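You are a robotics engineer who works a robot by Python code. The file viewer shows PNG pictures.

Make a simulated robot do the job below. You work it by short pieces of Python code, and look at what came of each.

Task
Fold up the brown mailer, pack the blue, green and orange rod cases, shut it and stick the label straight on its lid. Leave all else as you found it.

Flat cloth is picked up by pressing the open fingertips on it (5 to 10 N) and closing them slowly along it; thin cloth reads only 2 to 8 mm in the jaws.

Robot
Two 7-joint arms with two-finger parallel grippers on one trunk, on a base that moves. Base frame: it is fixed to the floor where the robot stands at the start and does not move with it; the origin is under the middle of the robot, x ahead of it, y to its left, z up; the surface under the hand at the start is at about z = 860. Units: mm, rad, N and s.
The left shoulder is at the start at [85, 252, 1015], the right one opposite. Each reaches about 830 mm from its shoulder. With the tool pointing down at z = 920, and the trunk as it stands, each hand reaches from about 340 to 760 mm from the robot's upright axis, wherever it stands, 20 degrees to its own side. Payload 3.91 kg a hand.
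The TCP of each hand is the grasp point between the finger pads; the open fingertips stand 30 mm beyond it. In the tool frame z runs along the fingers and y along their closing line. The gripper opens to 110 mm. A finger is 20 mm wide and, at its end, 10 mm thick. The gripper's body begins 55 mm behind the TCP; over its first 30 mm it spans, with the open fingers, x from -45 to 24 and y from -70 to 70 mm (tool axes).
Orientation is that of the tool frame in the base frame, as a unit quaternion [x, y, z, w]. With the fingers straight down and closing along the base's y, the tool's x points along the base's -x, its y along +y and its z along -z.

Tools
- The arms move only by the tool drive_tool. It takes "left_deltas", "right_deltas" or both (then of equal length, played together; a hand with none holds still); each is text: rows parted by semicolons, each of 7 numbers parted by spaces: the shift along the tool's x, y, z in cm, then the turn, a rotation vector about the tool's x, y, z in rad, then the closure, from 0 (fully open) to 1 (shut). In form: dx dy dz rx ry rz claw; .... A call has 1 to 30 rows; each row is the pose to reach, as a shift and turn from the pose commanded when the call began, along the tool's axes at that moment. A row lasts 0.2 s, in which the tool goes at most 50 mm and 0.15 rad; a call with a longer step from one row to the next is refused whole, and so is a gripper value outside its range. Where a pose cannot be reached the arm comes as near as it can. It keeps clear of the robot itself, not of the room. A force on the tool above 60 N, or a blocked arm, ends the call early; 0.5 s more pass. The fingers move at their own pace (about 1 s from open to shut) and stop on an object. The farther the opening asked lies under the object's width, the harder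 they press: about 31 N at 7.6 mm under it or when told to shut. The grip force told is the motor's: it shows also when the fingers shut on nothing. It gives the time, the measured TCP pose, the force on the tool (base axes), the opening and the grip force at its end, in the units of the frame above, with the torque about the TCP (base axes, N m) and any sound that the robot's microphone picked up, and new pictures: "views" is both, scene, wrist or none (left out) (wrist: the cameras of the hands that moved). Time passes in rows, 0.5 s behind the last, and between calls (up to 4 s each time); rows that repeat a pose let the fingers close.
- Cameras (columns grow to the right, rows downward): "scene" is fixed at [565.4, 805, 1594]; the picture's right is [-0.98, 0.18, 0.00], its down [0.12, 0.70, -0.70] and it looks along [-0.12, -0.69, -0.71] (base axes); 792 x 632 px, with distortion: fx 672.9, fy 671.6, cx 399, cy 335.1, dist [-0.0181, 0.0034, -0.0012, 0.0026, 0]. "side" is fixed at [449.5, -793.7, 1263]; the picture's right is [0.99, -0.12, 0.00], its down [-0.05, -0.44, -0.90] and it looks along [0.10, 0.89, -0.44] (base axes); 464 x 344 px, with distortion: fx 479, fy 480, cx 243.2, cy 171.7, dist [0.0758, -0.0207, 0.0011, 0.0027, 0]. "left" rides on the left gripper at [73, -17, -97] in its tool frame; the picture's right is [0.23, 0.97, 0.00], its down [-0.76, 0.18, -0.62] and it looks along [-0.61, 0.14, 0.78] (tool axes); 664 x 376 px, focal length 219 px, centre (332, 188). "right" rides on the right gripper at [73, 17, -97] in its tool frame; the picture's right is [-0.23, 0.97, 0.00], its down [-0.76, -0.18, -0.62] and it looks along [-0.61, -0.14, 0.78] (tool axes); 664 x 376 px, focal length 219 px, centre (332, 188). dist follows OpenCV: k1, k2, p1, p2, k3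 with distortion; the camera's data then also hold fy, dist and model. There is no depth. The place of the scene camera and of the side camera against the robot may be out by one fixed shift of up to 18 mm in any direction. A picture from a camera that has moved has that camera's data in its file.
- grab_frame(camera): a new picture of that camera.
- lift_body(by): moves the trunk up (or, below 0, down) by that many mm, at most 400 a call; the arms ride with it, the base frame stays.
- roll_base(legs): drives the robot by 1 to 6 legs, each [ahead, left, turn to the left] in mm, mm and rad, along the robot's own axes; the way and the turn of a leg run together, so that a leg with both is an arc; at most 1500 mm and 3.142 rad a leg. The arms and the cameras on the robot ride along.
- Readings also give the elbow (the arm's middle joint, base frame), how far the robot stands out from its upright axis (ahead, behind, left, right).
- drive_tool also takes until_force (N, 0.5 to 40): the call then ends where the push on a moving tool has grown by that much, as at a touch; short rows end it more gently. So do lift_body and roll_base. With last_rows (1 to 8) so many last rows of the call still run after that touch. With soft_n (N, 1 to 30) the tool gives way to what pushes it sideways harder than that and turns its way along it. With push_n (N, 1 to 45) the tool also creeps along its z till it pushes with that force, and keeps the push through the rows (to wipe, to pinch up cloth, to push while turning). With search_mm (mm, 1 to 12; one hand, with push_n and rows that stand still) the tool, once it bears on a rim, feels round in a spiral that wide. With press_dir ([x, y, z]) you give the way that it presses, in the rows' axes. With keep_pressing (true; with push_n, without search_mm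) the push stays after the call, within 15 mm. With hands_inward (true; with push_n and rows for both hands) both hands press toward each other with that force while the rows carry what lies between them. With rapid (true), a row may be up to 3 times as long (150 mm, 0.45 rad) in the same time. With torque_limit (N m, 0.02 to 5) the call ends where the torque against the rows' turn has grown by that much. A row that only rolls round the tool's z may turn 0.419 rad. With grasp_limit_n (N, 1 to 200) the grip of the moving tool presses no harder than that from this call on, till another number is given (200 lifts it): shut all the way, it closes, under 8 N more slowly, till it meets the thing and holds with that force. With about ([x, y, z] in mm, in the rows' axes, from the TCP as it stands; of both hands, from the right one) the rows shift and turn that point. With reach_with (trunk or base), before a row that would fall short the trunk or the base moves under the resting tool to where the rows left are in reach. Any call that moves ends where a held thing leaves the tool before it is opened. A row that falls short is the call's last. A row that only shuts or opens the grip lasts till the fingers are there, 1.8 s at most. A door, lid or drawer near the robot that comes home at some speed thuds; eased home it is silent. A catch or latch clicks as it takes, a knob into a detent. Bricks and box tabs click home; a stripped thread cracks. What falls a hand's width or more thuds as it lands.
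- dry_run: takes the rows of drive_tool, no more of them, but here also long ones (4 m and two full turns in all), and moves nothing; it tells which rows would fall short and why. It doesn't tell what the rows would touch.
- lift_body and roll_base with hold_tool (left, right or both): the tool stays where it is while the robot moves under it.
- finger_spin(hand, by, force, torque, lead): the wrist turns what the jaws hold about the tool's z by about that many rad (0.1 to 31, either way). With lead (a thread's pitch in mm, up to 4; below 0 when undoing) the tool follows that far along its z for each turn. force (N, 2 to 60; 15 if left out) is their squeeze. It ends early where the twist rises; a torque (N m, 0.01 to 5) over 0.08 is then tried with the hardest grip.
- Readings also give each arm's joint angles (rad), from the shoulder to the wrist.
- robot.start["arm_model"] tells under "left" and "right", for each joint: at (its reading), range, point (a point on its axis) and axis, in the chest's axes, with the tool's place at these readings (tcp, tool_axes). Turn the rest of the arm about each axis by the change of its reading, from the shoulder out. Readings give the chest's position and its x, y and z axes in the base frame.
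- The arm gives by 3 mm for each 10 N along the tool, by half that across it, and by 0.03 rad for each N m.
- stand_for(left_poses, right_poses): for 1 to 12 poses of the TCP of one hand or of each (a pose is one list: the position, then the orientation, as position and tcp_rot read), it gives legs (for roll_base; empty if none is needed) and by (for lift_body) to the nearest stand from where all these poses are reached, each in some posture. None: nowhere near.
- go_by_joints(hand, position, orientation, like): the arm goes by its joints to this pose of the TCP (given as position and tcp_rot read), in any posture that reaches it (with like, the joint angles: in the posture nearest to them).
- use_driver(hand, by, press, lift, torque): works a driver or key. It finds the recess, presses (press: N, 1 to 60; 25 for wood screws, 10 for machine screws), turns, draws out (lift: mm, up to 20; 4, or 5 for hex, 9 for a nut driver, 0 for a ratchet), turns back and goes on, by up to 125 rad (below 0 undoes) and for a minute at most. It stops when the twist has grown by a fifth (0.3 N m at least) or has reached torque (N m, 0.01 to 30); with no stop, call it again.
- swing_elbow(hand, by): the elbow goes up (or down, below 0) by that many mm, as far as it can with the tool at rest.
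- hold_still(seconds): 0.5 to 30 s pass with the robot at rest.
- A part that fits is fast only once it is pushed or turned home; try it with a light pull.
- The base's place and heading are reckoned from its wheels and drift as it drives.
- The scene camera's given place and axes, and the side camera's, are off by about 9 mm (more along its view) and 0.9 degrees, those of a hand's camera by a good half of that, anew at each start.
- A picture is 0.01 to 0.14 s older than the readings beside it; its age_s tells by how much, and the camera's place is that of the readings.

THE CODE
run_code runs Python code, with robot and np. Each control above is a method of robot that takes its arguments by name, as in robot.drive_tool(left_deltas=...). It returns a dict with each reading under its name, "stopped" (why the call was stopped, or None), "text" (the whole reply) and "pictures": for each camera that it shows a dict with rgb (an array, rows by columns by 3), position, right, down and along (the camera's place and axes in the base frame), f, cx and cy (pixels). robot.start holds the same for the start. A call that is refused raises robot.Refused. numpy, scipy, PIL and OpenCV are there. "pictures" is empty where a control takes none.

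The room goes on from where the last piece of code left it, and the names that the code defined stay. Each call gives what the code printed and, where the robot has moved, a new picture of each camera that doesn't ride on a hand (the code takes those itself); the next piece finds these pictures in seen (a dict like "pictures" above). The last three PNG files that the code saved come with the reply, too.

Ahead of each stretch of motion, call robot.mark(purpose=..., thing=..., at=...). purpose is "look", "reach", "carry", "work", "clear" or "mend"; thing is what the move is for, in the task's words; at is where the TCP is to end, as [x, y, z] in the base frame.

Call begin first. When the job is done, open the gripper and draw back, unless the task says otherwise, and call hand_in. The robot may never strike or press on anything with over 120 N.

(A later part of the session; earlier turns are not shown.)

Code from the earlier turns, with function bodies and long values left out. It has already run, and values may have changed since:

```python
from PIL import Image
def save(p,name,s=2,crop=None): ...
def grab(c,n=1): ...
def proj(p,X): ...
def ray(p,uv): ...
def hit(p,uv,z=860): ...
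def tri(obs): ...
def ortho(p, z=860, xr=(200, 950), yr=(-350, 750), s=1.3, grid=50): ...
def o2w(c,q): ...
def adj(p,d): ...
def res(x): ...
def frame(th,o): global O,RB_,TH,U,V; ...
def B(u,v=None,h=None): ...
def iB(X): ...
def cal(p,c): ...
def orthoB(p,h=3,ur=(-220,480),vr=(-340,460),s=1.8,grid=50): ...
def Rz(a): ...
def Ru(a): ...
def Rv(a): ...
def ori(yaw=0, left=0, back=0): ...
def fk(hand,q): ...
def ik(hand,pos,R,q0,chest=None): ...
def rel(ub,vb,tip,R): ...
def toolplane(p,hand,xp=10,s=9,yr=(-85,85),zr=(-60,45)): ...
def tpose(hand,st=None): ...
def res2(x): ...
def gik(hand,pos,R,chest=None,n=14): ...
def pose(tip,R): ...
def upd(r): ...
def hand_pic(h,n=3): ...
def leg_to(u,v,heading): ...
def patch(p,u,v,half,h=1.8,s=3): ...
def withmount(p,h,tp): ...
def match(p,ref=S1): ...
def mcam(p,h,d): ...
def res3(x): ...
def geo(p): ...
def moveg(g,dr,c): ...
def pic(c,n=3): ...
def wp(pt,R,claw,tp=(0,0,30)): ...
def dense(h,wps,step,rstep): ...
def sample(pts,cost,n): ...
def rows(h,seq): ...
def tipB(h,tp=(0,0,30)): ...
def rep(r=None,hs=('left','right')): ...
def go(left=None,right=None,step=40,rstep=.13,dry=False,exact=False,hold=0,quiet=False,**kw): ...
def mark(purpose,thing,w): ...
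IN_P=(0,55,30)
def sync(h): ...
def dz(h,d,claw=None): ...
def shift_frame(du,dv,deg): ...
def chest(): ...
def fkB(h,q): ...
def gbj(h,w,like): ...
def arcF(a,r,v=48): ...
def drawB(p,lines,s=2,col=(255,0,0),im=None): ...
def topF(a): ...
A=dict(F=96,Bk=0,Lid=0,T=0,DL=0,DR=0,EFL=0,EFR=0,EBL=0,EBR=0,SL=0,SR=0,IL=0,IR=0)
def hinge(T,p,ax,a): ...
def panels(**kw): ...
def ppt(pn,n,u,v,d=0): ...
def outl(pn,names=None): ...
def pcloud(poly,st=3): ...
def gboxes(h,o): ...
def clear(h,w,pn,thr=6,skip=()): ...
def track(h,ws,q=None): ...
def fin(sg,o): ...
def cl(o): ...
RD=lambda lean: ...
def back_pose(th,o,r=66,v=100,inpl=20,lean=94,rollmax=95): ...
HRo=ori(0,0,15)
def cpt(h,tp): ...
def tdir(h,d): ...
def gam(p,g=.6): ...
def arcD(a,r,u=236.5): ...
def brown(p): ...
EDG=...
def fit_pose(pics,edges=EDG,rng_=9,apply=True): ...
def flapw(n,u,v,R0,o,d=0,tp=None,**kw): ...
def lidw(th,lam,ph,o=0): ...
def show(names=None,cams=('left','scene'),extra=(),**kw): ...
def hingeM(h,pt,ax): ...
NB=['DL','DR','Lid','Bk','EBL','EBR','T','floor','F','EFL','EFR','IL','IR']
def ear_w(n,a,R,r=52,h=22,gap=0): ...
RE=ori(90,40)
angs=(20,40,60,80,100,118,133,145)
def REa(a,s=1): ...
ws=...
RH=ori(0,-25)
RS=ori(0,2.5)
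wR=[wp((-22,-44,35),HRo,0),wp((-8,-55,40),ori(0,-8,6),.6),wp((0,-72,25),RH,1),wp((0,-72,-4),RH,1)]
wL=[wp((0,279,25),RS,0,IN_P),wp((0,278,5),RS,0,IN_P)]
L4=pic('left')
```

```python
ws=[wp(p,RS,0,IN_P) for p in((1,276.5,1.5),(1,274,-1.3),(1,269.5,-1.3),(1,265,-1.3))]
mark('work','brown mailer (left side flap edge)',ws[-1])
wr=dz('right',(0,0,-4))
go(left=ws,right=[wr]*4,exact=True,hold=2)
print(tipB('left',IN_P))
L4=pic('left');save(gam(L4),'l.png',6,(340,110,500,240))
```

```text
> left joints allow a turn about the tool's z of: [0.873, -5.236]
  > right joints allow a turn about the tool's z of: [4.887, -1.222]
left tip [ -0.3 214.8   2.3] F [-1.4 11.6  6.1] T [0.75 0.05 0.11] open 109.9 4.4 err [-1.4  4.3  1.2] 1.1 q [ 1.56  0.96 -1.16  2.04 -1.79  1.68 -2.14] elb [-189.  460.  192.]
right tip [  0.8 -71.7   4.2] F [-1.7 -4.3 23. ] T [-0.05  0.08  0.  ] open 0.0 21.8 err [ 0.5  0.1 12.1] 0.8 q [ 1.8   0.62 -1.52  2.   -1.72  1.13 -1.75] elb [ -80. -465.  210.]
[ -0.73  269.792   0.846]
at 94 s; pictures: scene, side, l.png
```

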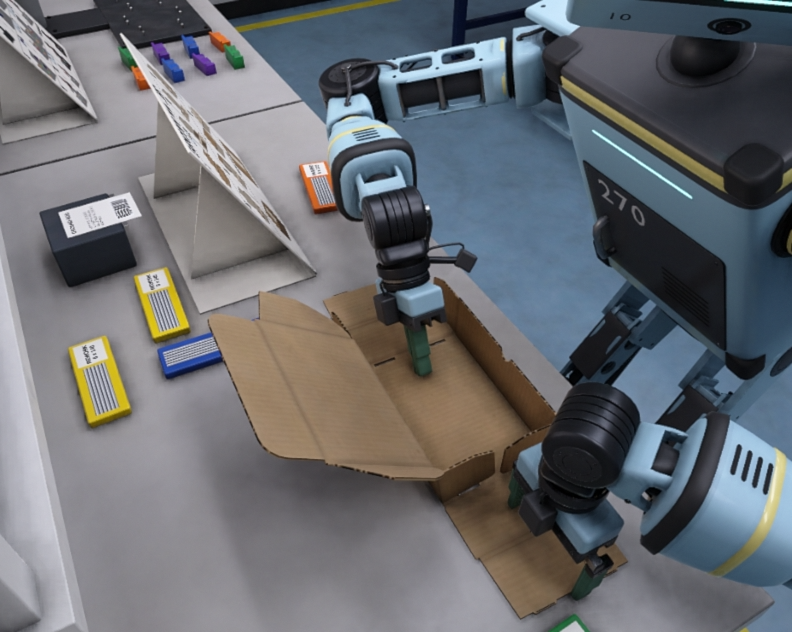

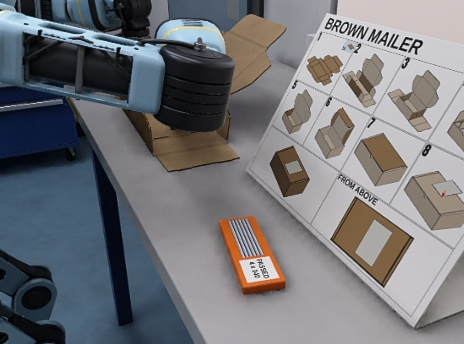

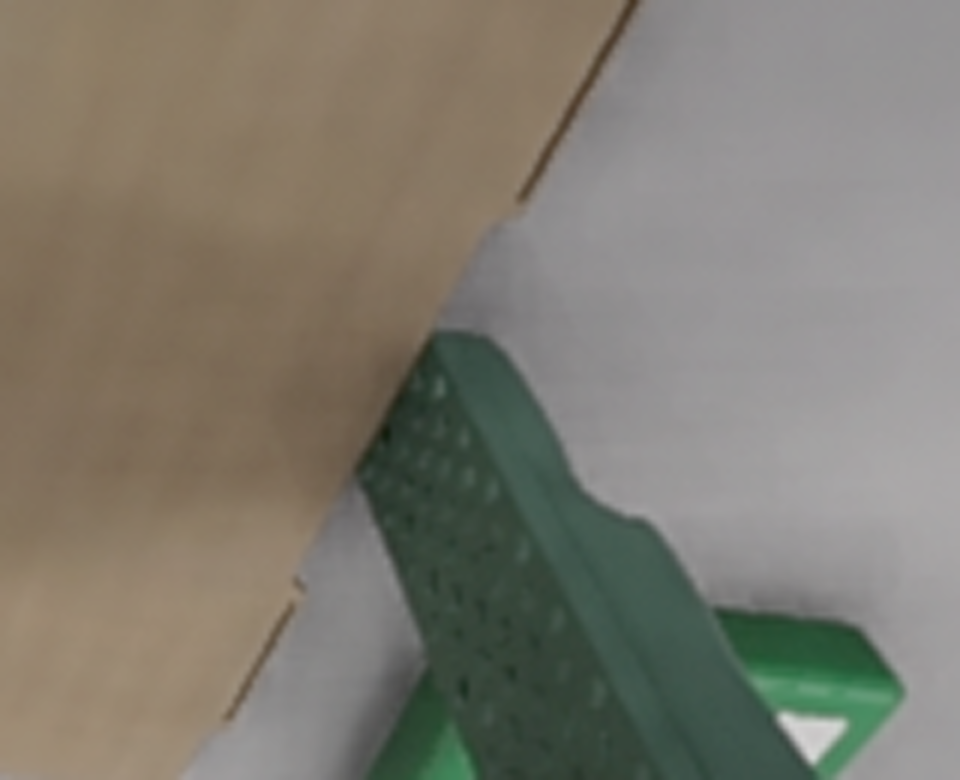

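```python
def arcS(b,r,s=1,u=0):b=np.radians(b);return (u,s*(196.5+r*np.cos(b)),-.2+r*np.sin(b))
prof=((1,69,2.5),(4,69,2.5),(8,69,2.5),(13,69,2.5),(19,69,4),(26,69,7),(33,69,10),(40,69,13),(47,68.8,16),(54,68,17),(61,67,17),(68,65,17))
ws=[wp(arcS(b,r,1,1),ori(0,ln),0,IN_P) for b,r,ln in prof]
print([clear('left',w,panels(IL=b),skip=('IL',)) for w,(b,_,_) in zip(ws,prof)][4:])
mark('work','brown mailer (left side flap up)',ws[-1])
go(left=ws,exact=True,hold=1);print(tipB('left',IN_P))
NS=['EBL','EFL','floor','SL','IL','F','Bk']
show(NS,('left','scene'),IL=68)
```

```text
[[], [], [], [], [], [], [], []]
  > left joints allow a turn about the tool's z of: [0.873, -5.061]
left tip [ -0.6 168.7  78.1] F [1.  2.3 1.1] T [ 0.13 -0.03 -0.04] open 109.1 1.3 err [-1.7  0.5  2. ] 0.2 q [ 1.6   0.96 -1.    2.06 -1.53  1.61 -2.13] elb [-187.  463.  205.]
[ -0.643 221.279  61.921]
at 97 s; pictures: scene, side, left.png, scene.png
```

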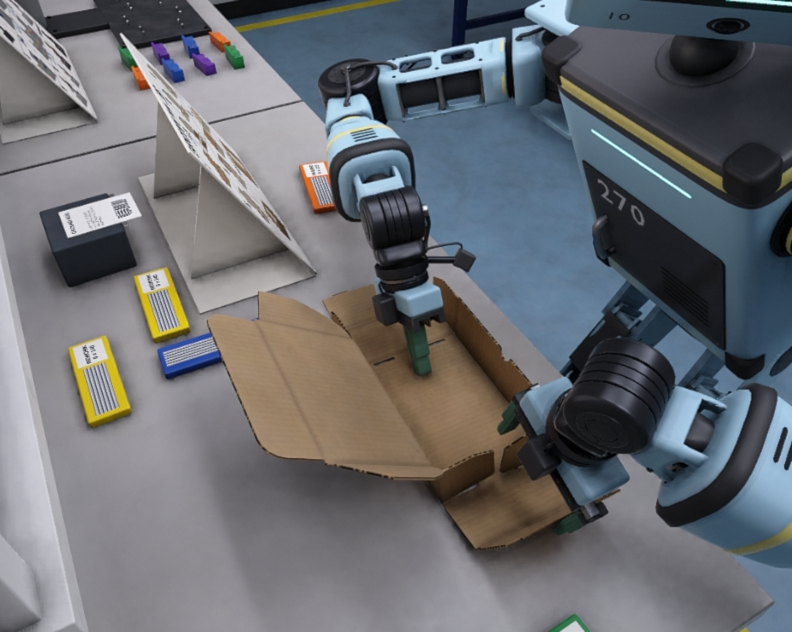

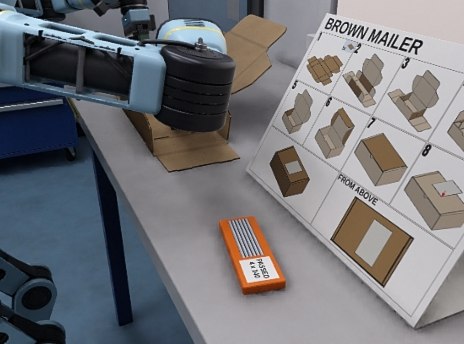

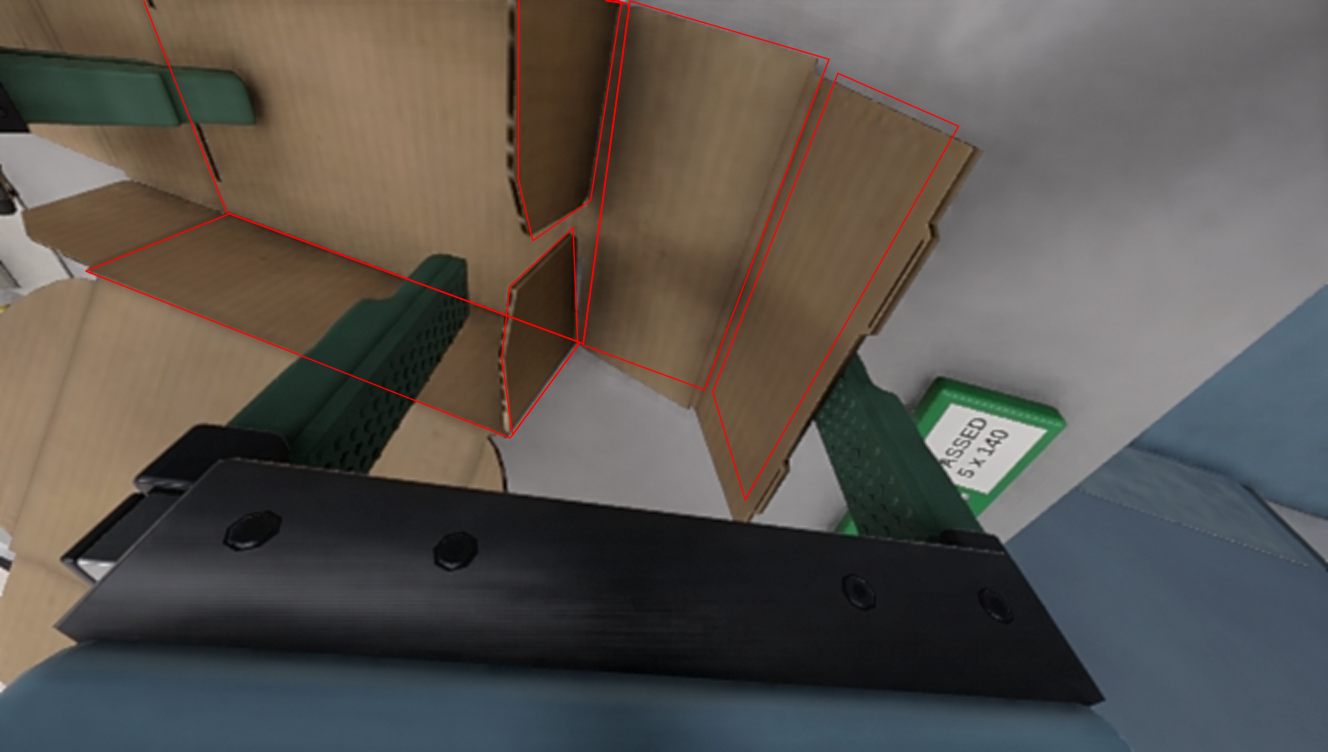

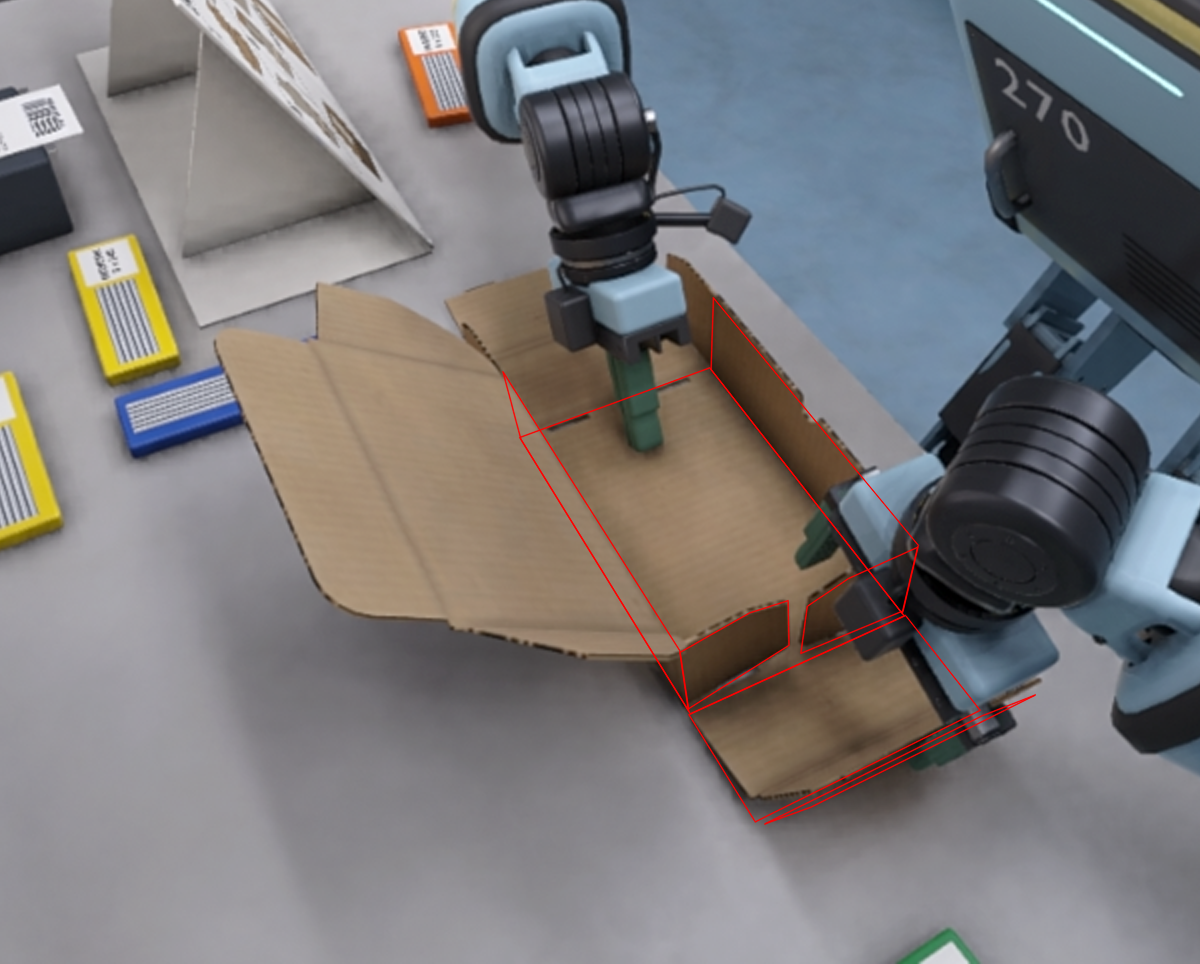

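```python
def sidew(c,al,be,r,R,o,tp,d=-1.3,u=0):
    s=1 if c=='L' else -1;pn=panels(**{'S'+c:al,'I'+c:be});return wp(ppt(pn,'I'+c,u,s*(199.5+r),d),R,cl(o),tp)
ab=((25,50,17),(40,50,15),(55,50,12),(68,50,8),(82,50,5))
ws=[sidew('L',a,b,55,ori(0,ln),110,IN_P) for a,b,ln in ab]
print([(iB(w[0]+w[1]@np.array(IN_P)).round(),clear('left',w,panels(SL=a,IL=b),skip=('IL',))) for w,(a,b,_) in zip(ws,ab)])
mark('work','brown mailer (left side wall up)',ws[-1])
go(left=ws,step=18,hold=1);print(tipB('left',IN_P),hingeM('left',(0,120,1),(1,0,0)))
show(NS,('left','scene'),SL=82,IL=50)
```

```text
[(array([  0., 206.,  89.]), []), (array([  0., 180., 109.]), []), (array([  0., 150., 120.]), []), (array([ -0., 123., 124.]), []), (array([ -0.,  93., 121.]), [])]
  > left joints allow a turn about the tool's z of: [1.222, -4.712]
left tip [ -0.3  38.  126.8] F [-0.3  0.8  1.2] T [ 0.12 -0.01 -0.01] open 108.6 0.9 err [-0.2  0.1  0.7] 0.5 q [ 1.95  0.51 -1.27  1.94 -1.52  1.75 -1.74] elb [-81. 347. 262.]
[ -0.403  92.741 121.629] -0.099
at 100 s; pictures: scene, side, left.png, scene.png
```

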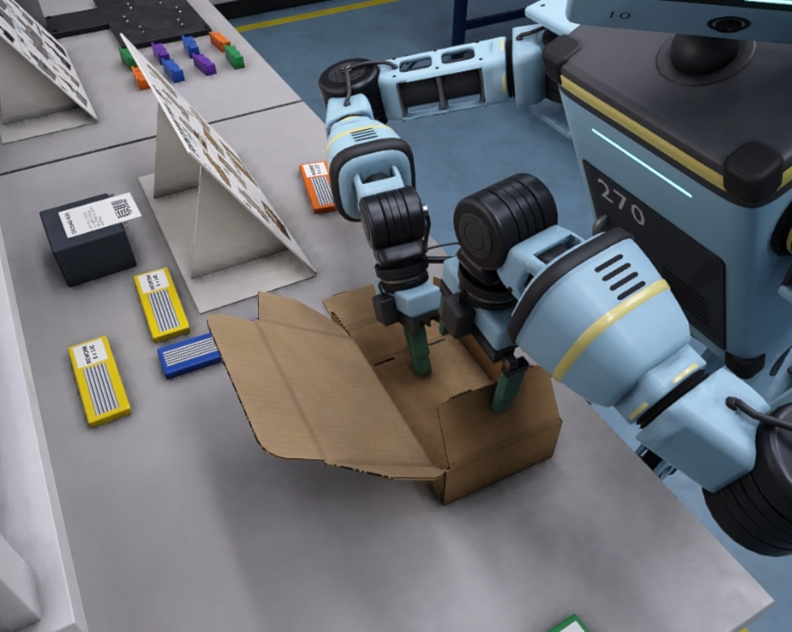

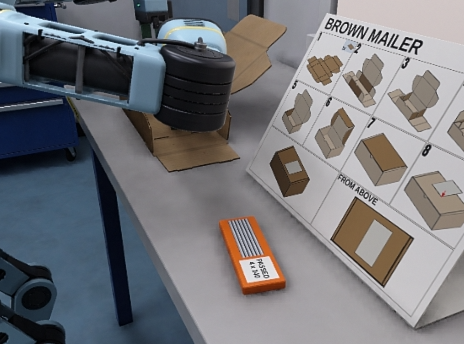

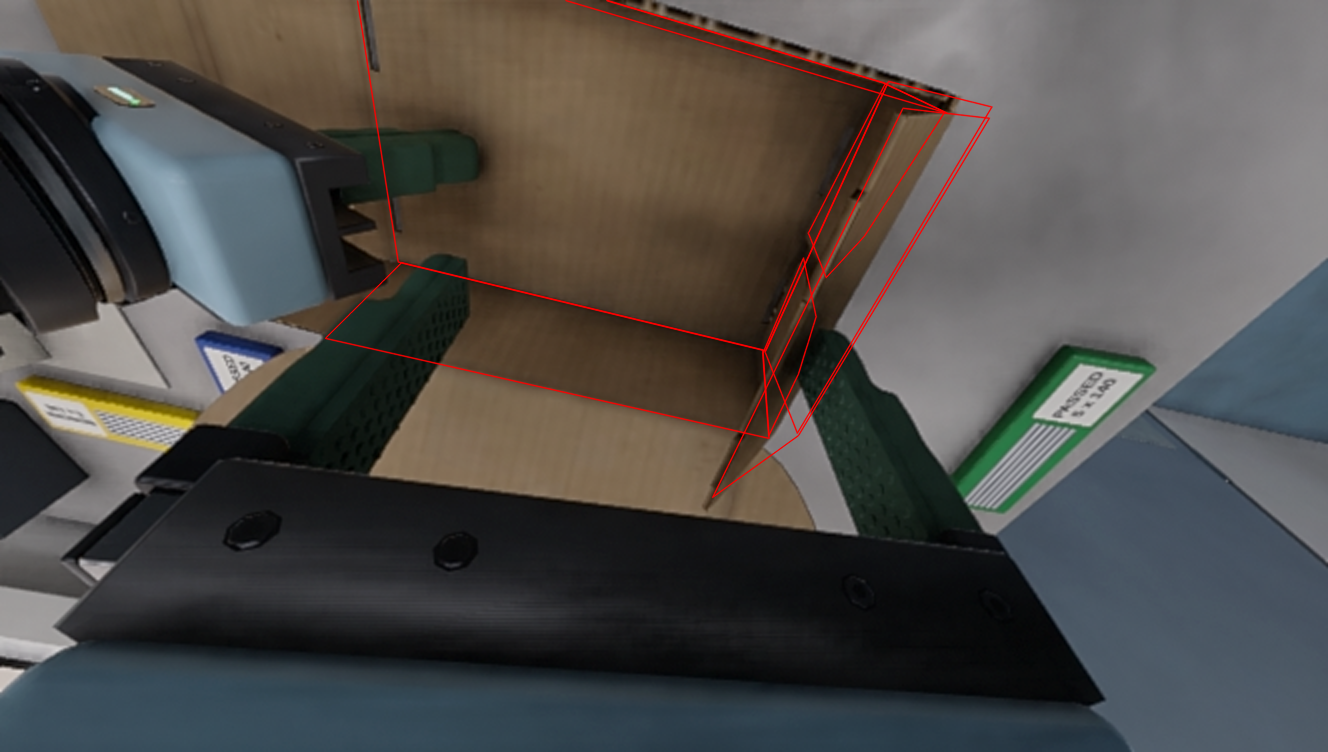

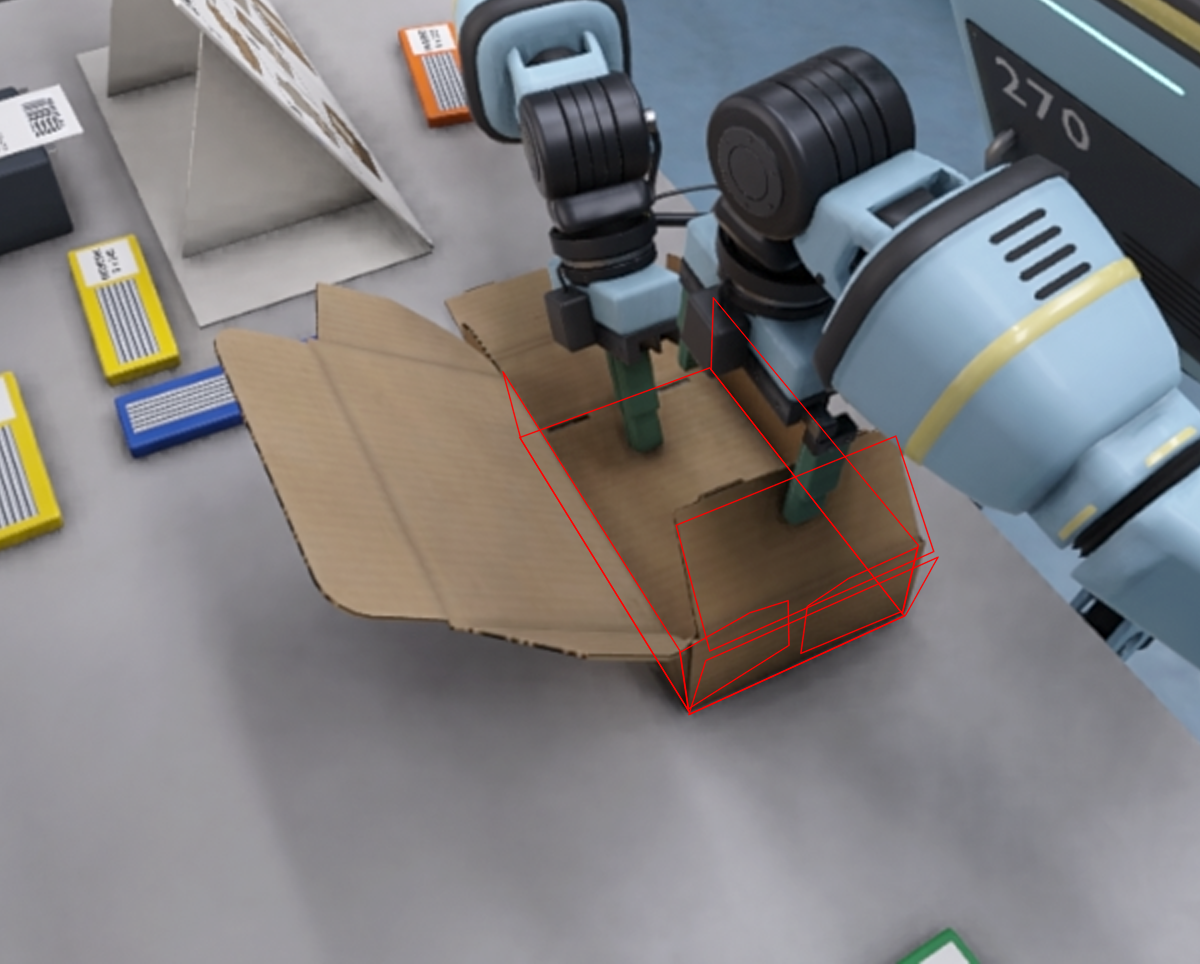

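```python
R0v=ori(0,0)
def CT(o,s=1):return (0,-s*(o/2+4.5),26)
def foldw(c,al,be,o,r=50,R=None,gap=0,u=0):
    s=1 if c=='L' else -1;return sidew(c,al,be,r,R0v if R is None else R,o,CT(o,s),-6.3-gap,u)
ws=[sidew('L',70,22,55,ori(0,5),110,IN_P),sidew('L',56,8,58,ori(0,5),100,fin(1,100),-6),wp((0,238,110),ori(0,5),cl(85),fin(1,85)),wp((0,262,126),ori(0,3),cl(70),fin(1,70)),
    wp((0,240,128),R0v,cl(62),CT(62)),wp((0,246,100),R0v,cl(62),CT(62))]
mark('reach','brown mailer (left side wall, regrip)',ws[-1])
go(left=ws,step=28)
show(NS,('left','scene'),SL=45,IL=0)
```

```text
> left joints allow a turn about the tool's z of: [0.698, -5.236]
left tip [ -2.6 283.5  94.8] F [ 0.2 -0.2  0.1] T [ 0.02 -0.01  0.01] open 62.1 0.0 err [-2.5  2.3 -1.2] 0.6 q [ 1.82  1.13 -1.2   2.02 -1.57  1.76 -2.29] elb [-220.  492.  253.]
at 102 s; pictures: scene, side, left.png, scene.png
```

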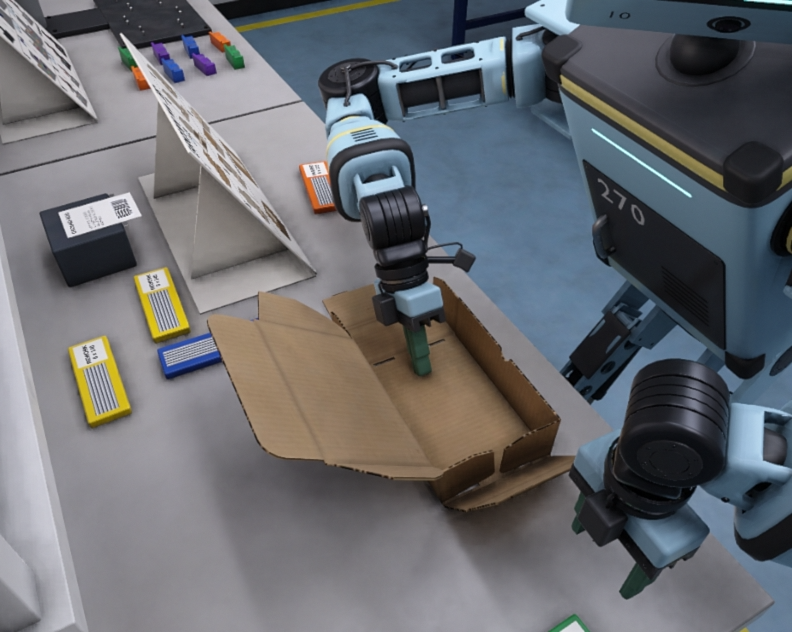

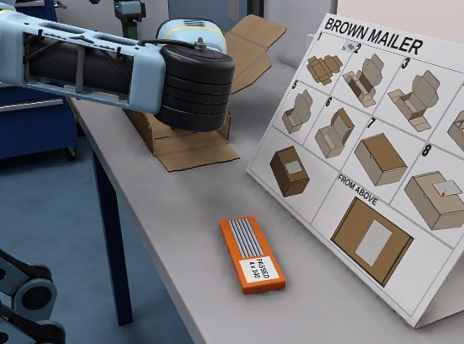

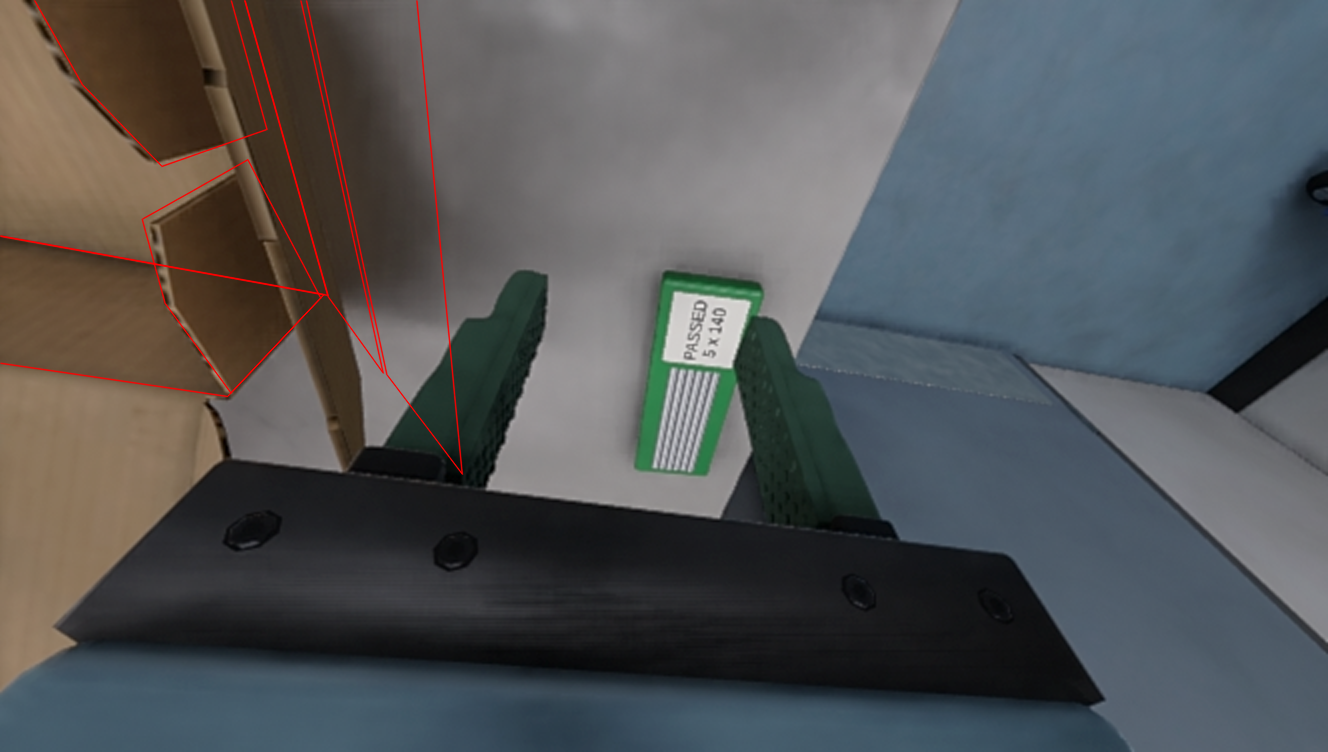

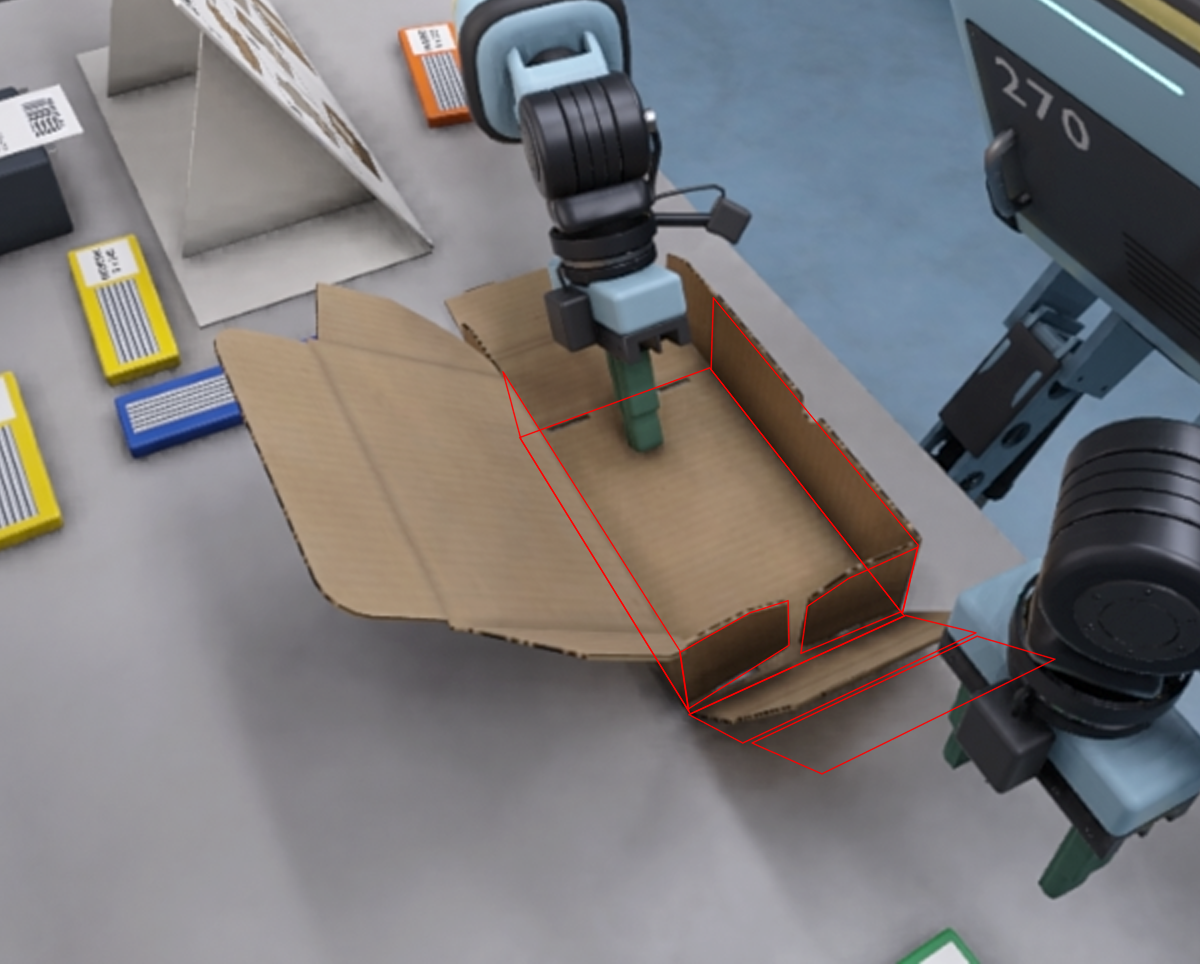

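```python
seqf=[(62,14,62,4),(72,20,62,0),(82,28,62,0),(90,38,62,0),(90,55,62,0),(90,72,62,0),(90,90,62,0)]
ws=[foldw('L',a,b,o,50,gap=g) for a,b,o,g in seqf]
print([clear('left',w,panels(SL=a,IL=b),3) for w,(a,b,_,_) in zip(ws,seqf)])
mark('work','brown mailer (left side wall over)',ws[-1])
go(left=ws,step=20,hold=1);rep(None,('right',))
show(NS,('left','scene'),SL=90,IL=90)
```

```text
[[('f-', 'IL', -1), ('r-', 'IL', 3)], [('f-', 'IL', 1)], [('f-', 'IL', 0)], [('f-', 'IL', 0)], [('f-', 'IL', 1)], [('f-', 'IL', 1)], [('f-', 'IL', 2)]]
  > left joints allow a turn about the tool's z of: [1.047, -4.887]
left tip [ -0.8 103.1  79.4] F [1.4 1.7 2.3] T [ 0.   -0.05  0.06] open 62.2 0.1 err [-0.8  1.8 -1.8] 0.6 q [ 1.92  0.67 -1.37  2.02 -1.59  1.72 -1.83] elb [-108.  392.  250.]
right tip [  0.8 -72.9   4.4] F [-3.8 -4.2 22.5] T [-0.04  0.1   0.02] open 0.0 22.0 err [ 0.8 -1.1 12.3] 0.5 q [ 1.8   0.61 -1.52  1.99 -1.7   1.13 -1.77] elb [ -78. -466.  209.]
at 105 s; pictures: scene, side, left.png, scene.png
```

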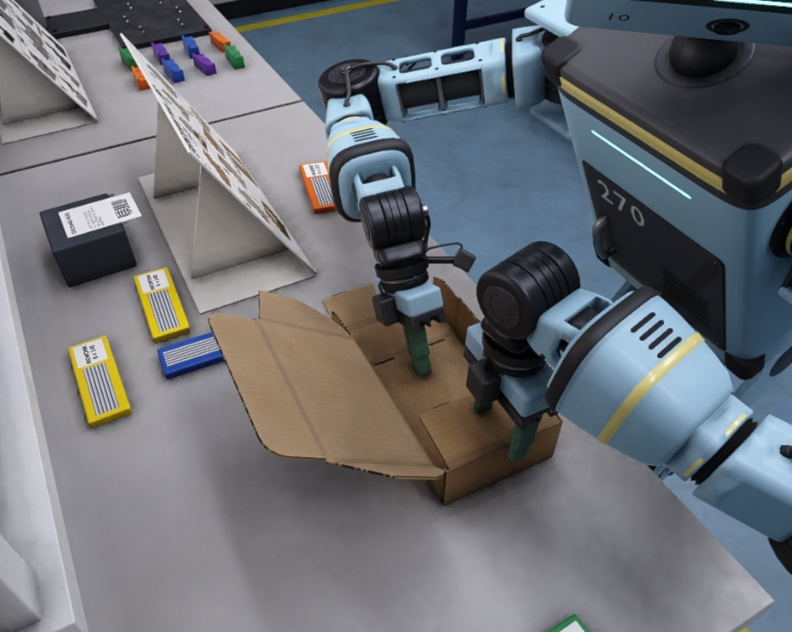

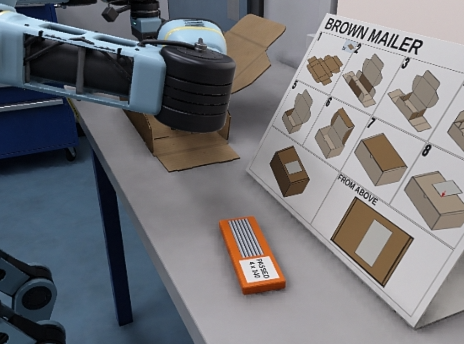

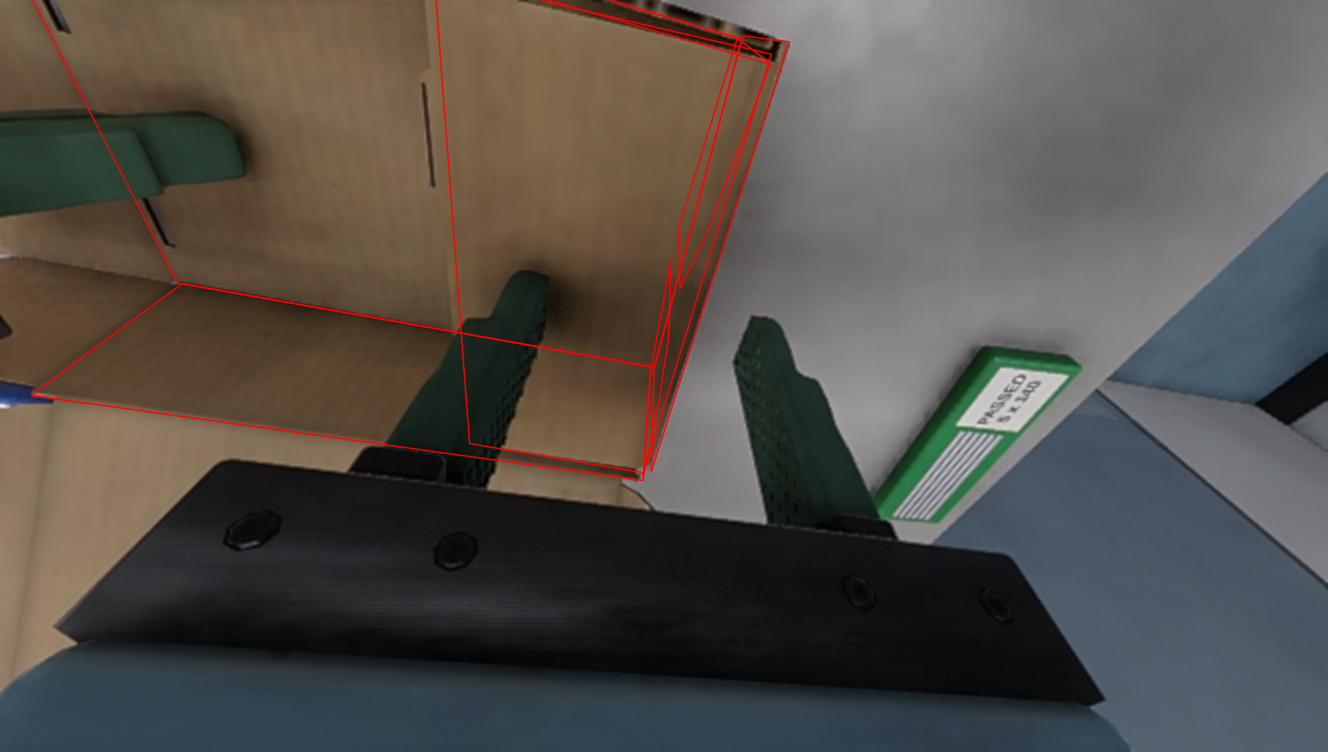

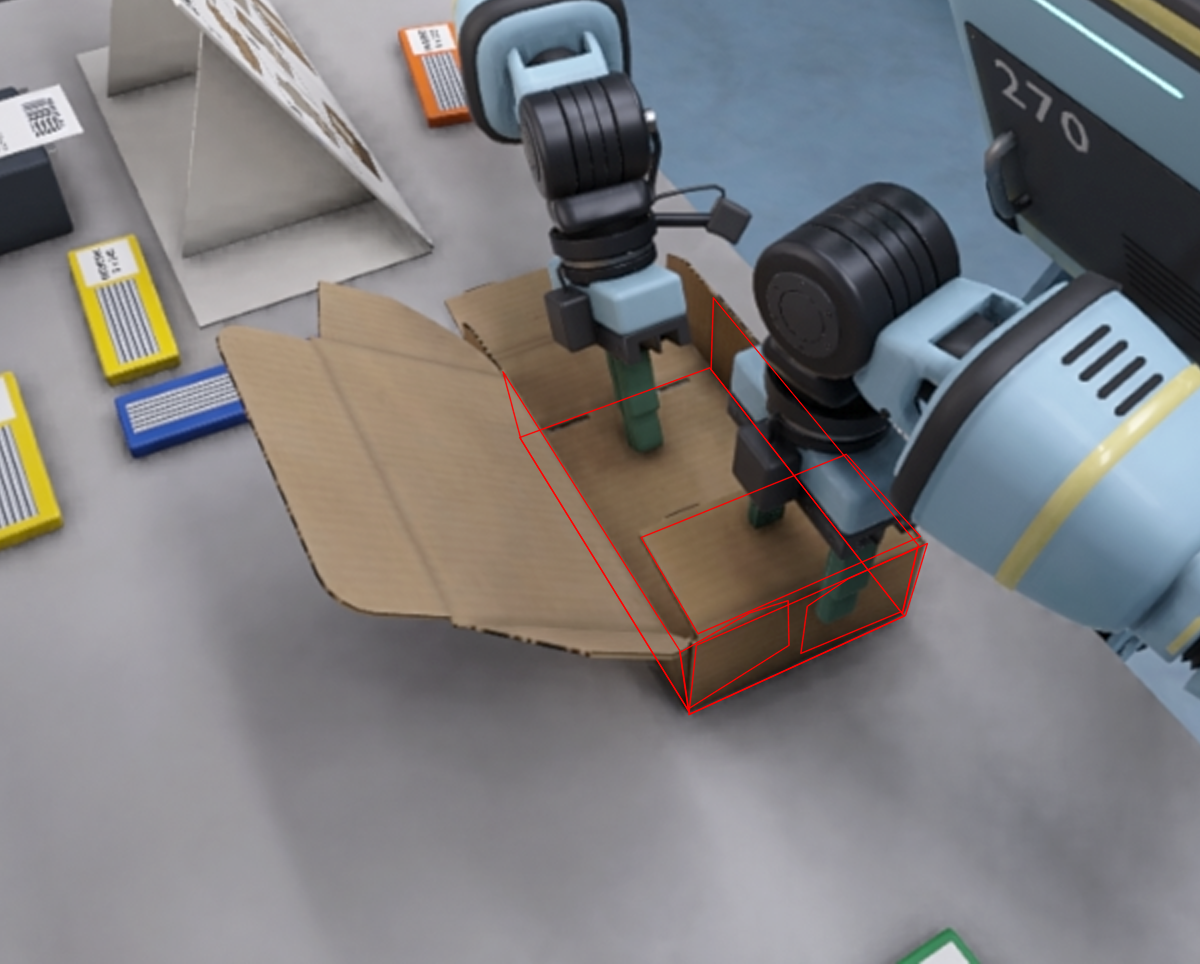

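```python
def foldo(c,be,r=50,out=122.0):
    s=1 if c=='L' else -1;pn=panels(**{'S'+c:90,'I'+c:be});C=ppt(pn,'I'+c,0,s*(199.5+r),-6.3)
    o=out-(abs(C[1])+4.5);return foldw(c,90,be,o,r),round(o,1)
fs=[foldo('L',b,r,ou) for b,r,ou in((100,50,126),(112,50,123),(124,50,122),(136,51,122),(148,52,122),(158,53,122),(166,54,122))]
print([o for _,o in fs])
mark('work','brown mailer (left inner wall into its slots)',fs[-1][0])
go(left=[w for w,_ in fs],exact=True,hold=2);rep(None,('right',))
show(NS,('left','right','scene'),SL=90,IL=166)
```

```text
[np.float64(56.0), np.float64(51.8), np.float64(47.3), np.float64(42.6), np.float64(35.7), np.float64(28.6), np.float64(22.1)]
  > left joints allow a turn about the tool's z of: [1.047, -4.887]
left tip [ -0.5 108.8  27.8] F [-0.7 -2.2 16.3] T [-0.22  0.01 -0.05] open 24.7 9.1 err [-0.6 -1.5  7. ] 1.1 q [ 1.84  0.7  -1.44  2.02 -1.7   1.62 -1.86] elb [-115.  398.  230.]
right tip [  0.8 -72.9   4.5] F [-1.9 -3.2 21.7] T [-0.03  0.04  0.02] open 0.0 21.6 err [ 0.8 -1.2 12.4] 0.7 q [ 1.79  0.61 -1.52  1.98 -1.7   1.12 -1.77] elb [ -78. -463.  209.]
at 107 s; pictures: scene, side, left.png, right.png, scene.png
```

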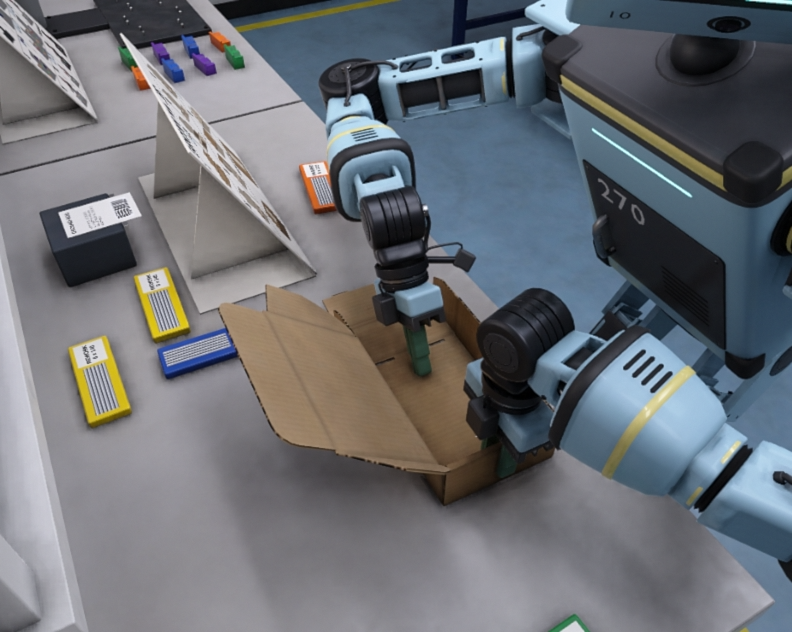

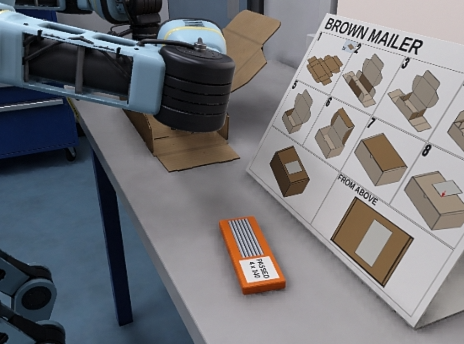

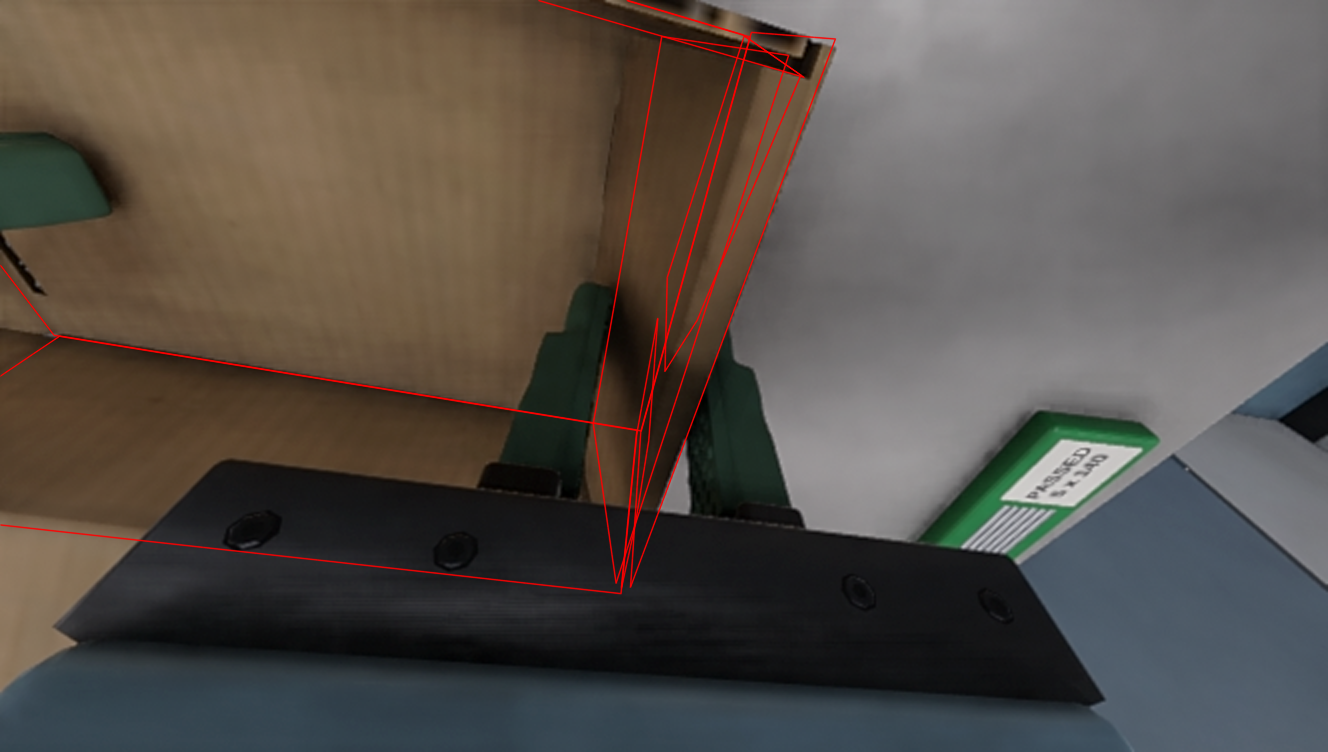

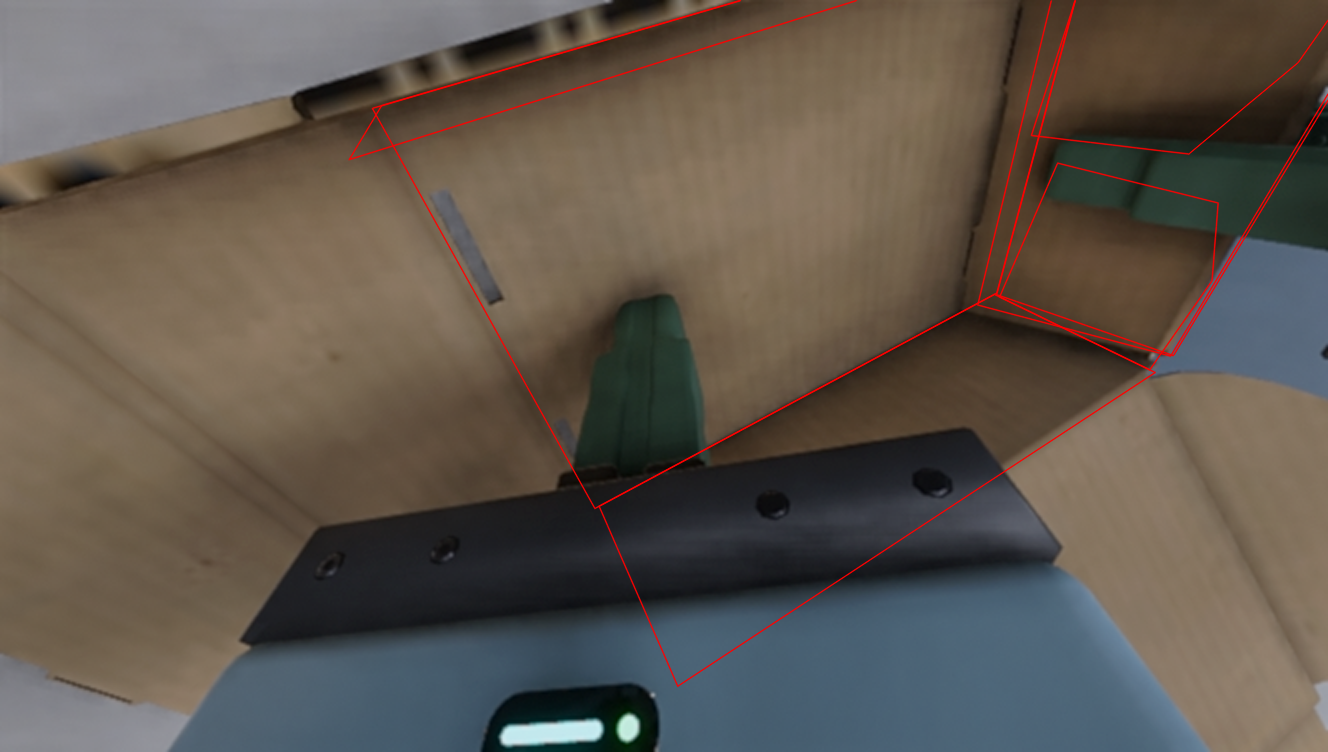

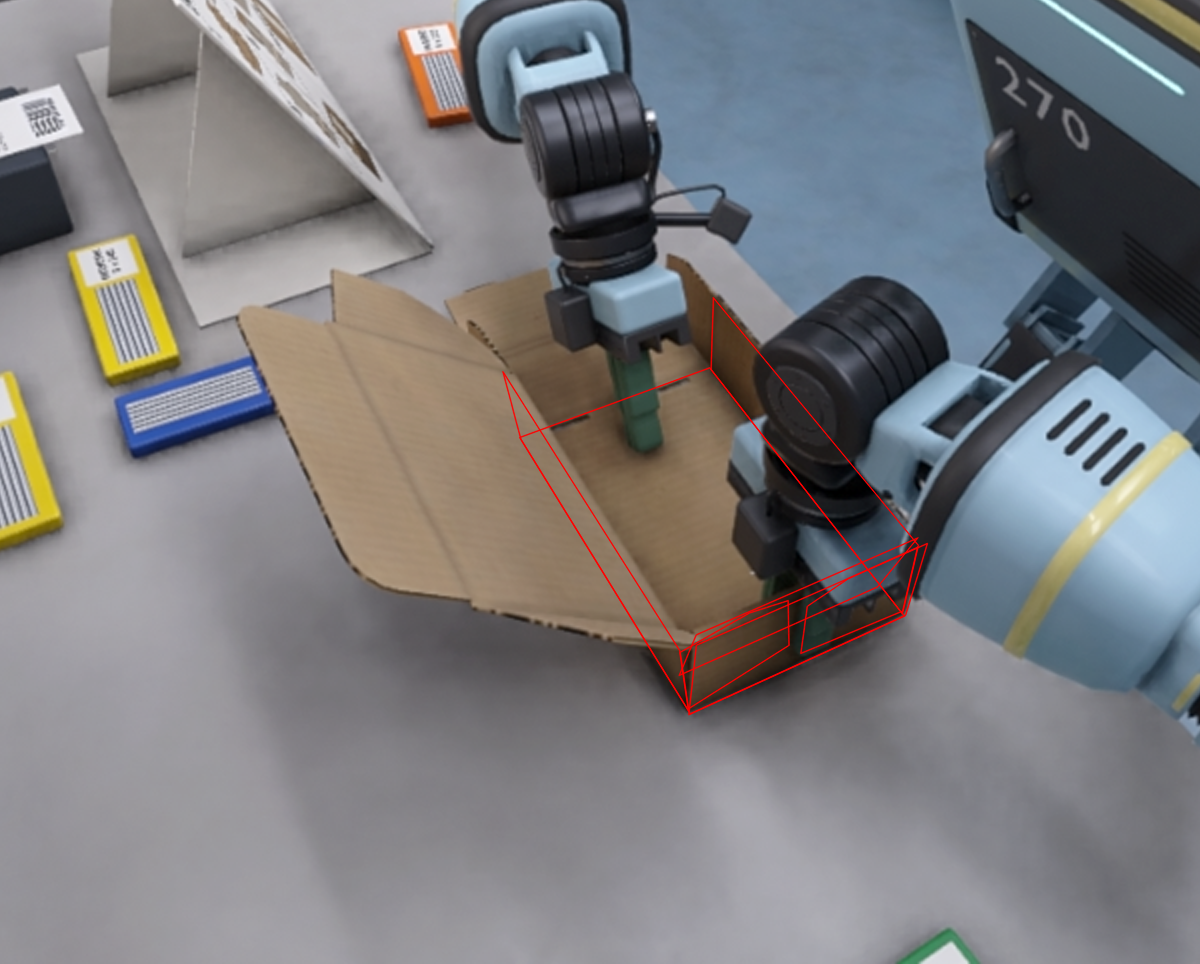

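```python
ws=[wp((0,122-o/2,h_),R0v,cl(o)) for o,h_ in((20,26),(16,27),(12,27),(8,27))]+[wp((0,117.2,27),R0v,1)]
mark('work','brown mailer (left inner wall into its slots)',ws[-1])
r=go(left=ws,exact=True,hold=2);rep(None,('right',))
show(NS,('left','right'),SL=90,IL=180,Bk=88)
```

```text
> left joints allow a turn about the tool's z of: [1.047, -4.887]
left tip [ -0.8 113.6  29.8] F [ 1.  -5.1  7.6] T [-0.62 -0.02  0.05] open 16.4 30.4 err [-0.9 -2.7  2.8] 1.8 q [ 1.84  0.72 -1.43  2.03 -1.69  1.62 -1.88] elb [-121.  405.  229.]
right tip [  0.9 -71.4   4.7] F [-3.1 -3.1 21.6] T [0.02 0.07 0.02] open 0.0 22.0 err [ 1.   0.2 12.5] 0.8 q [ 1.79  0.61 -1.52  1.99 -1.7   1.12 -1.77] elb [ -78. -463.  209.]
at 109 s; pictures: scene, side, left.png, right.png
```

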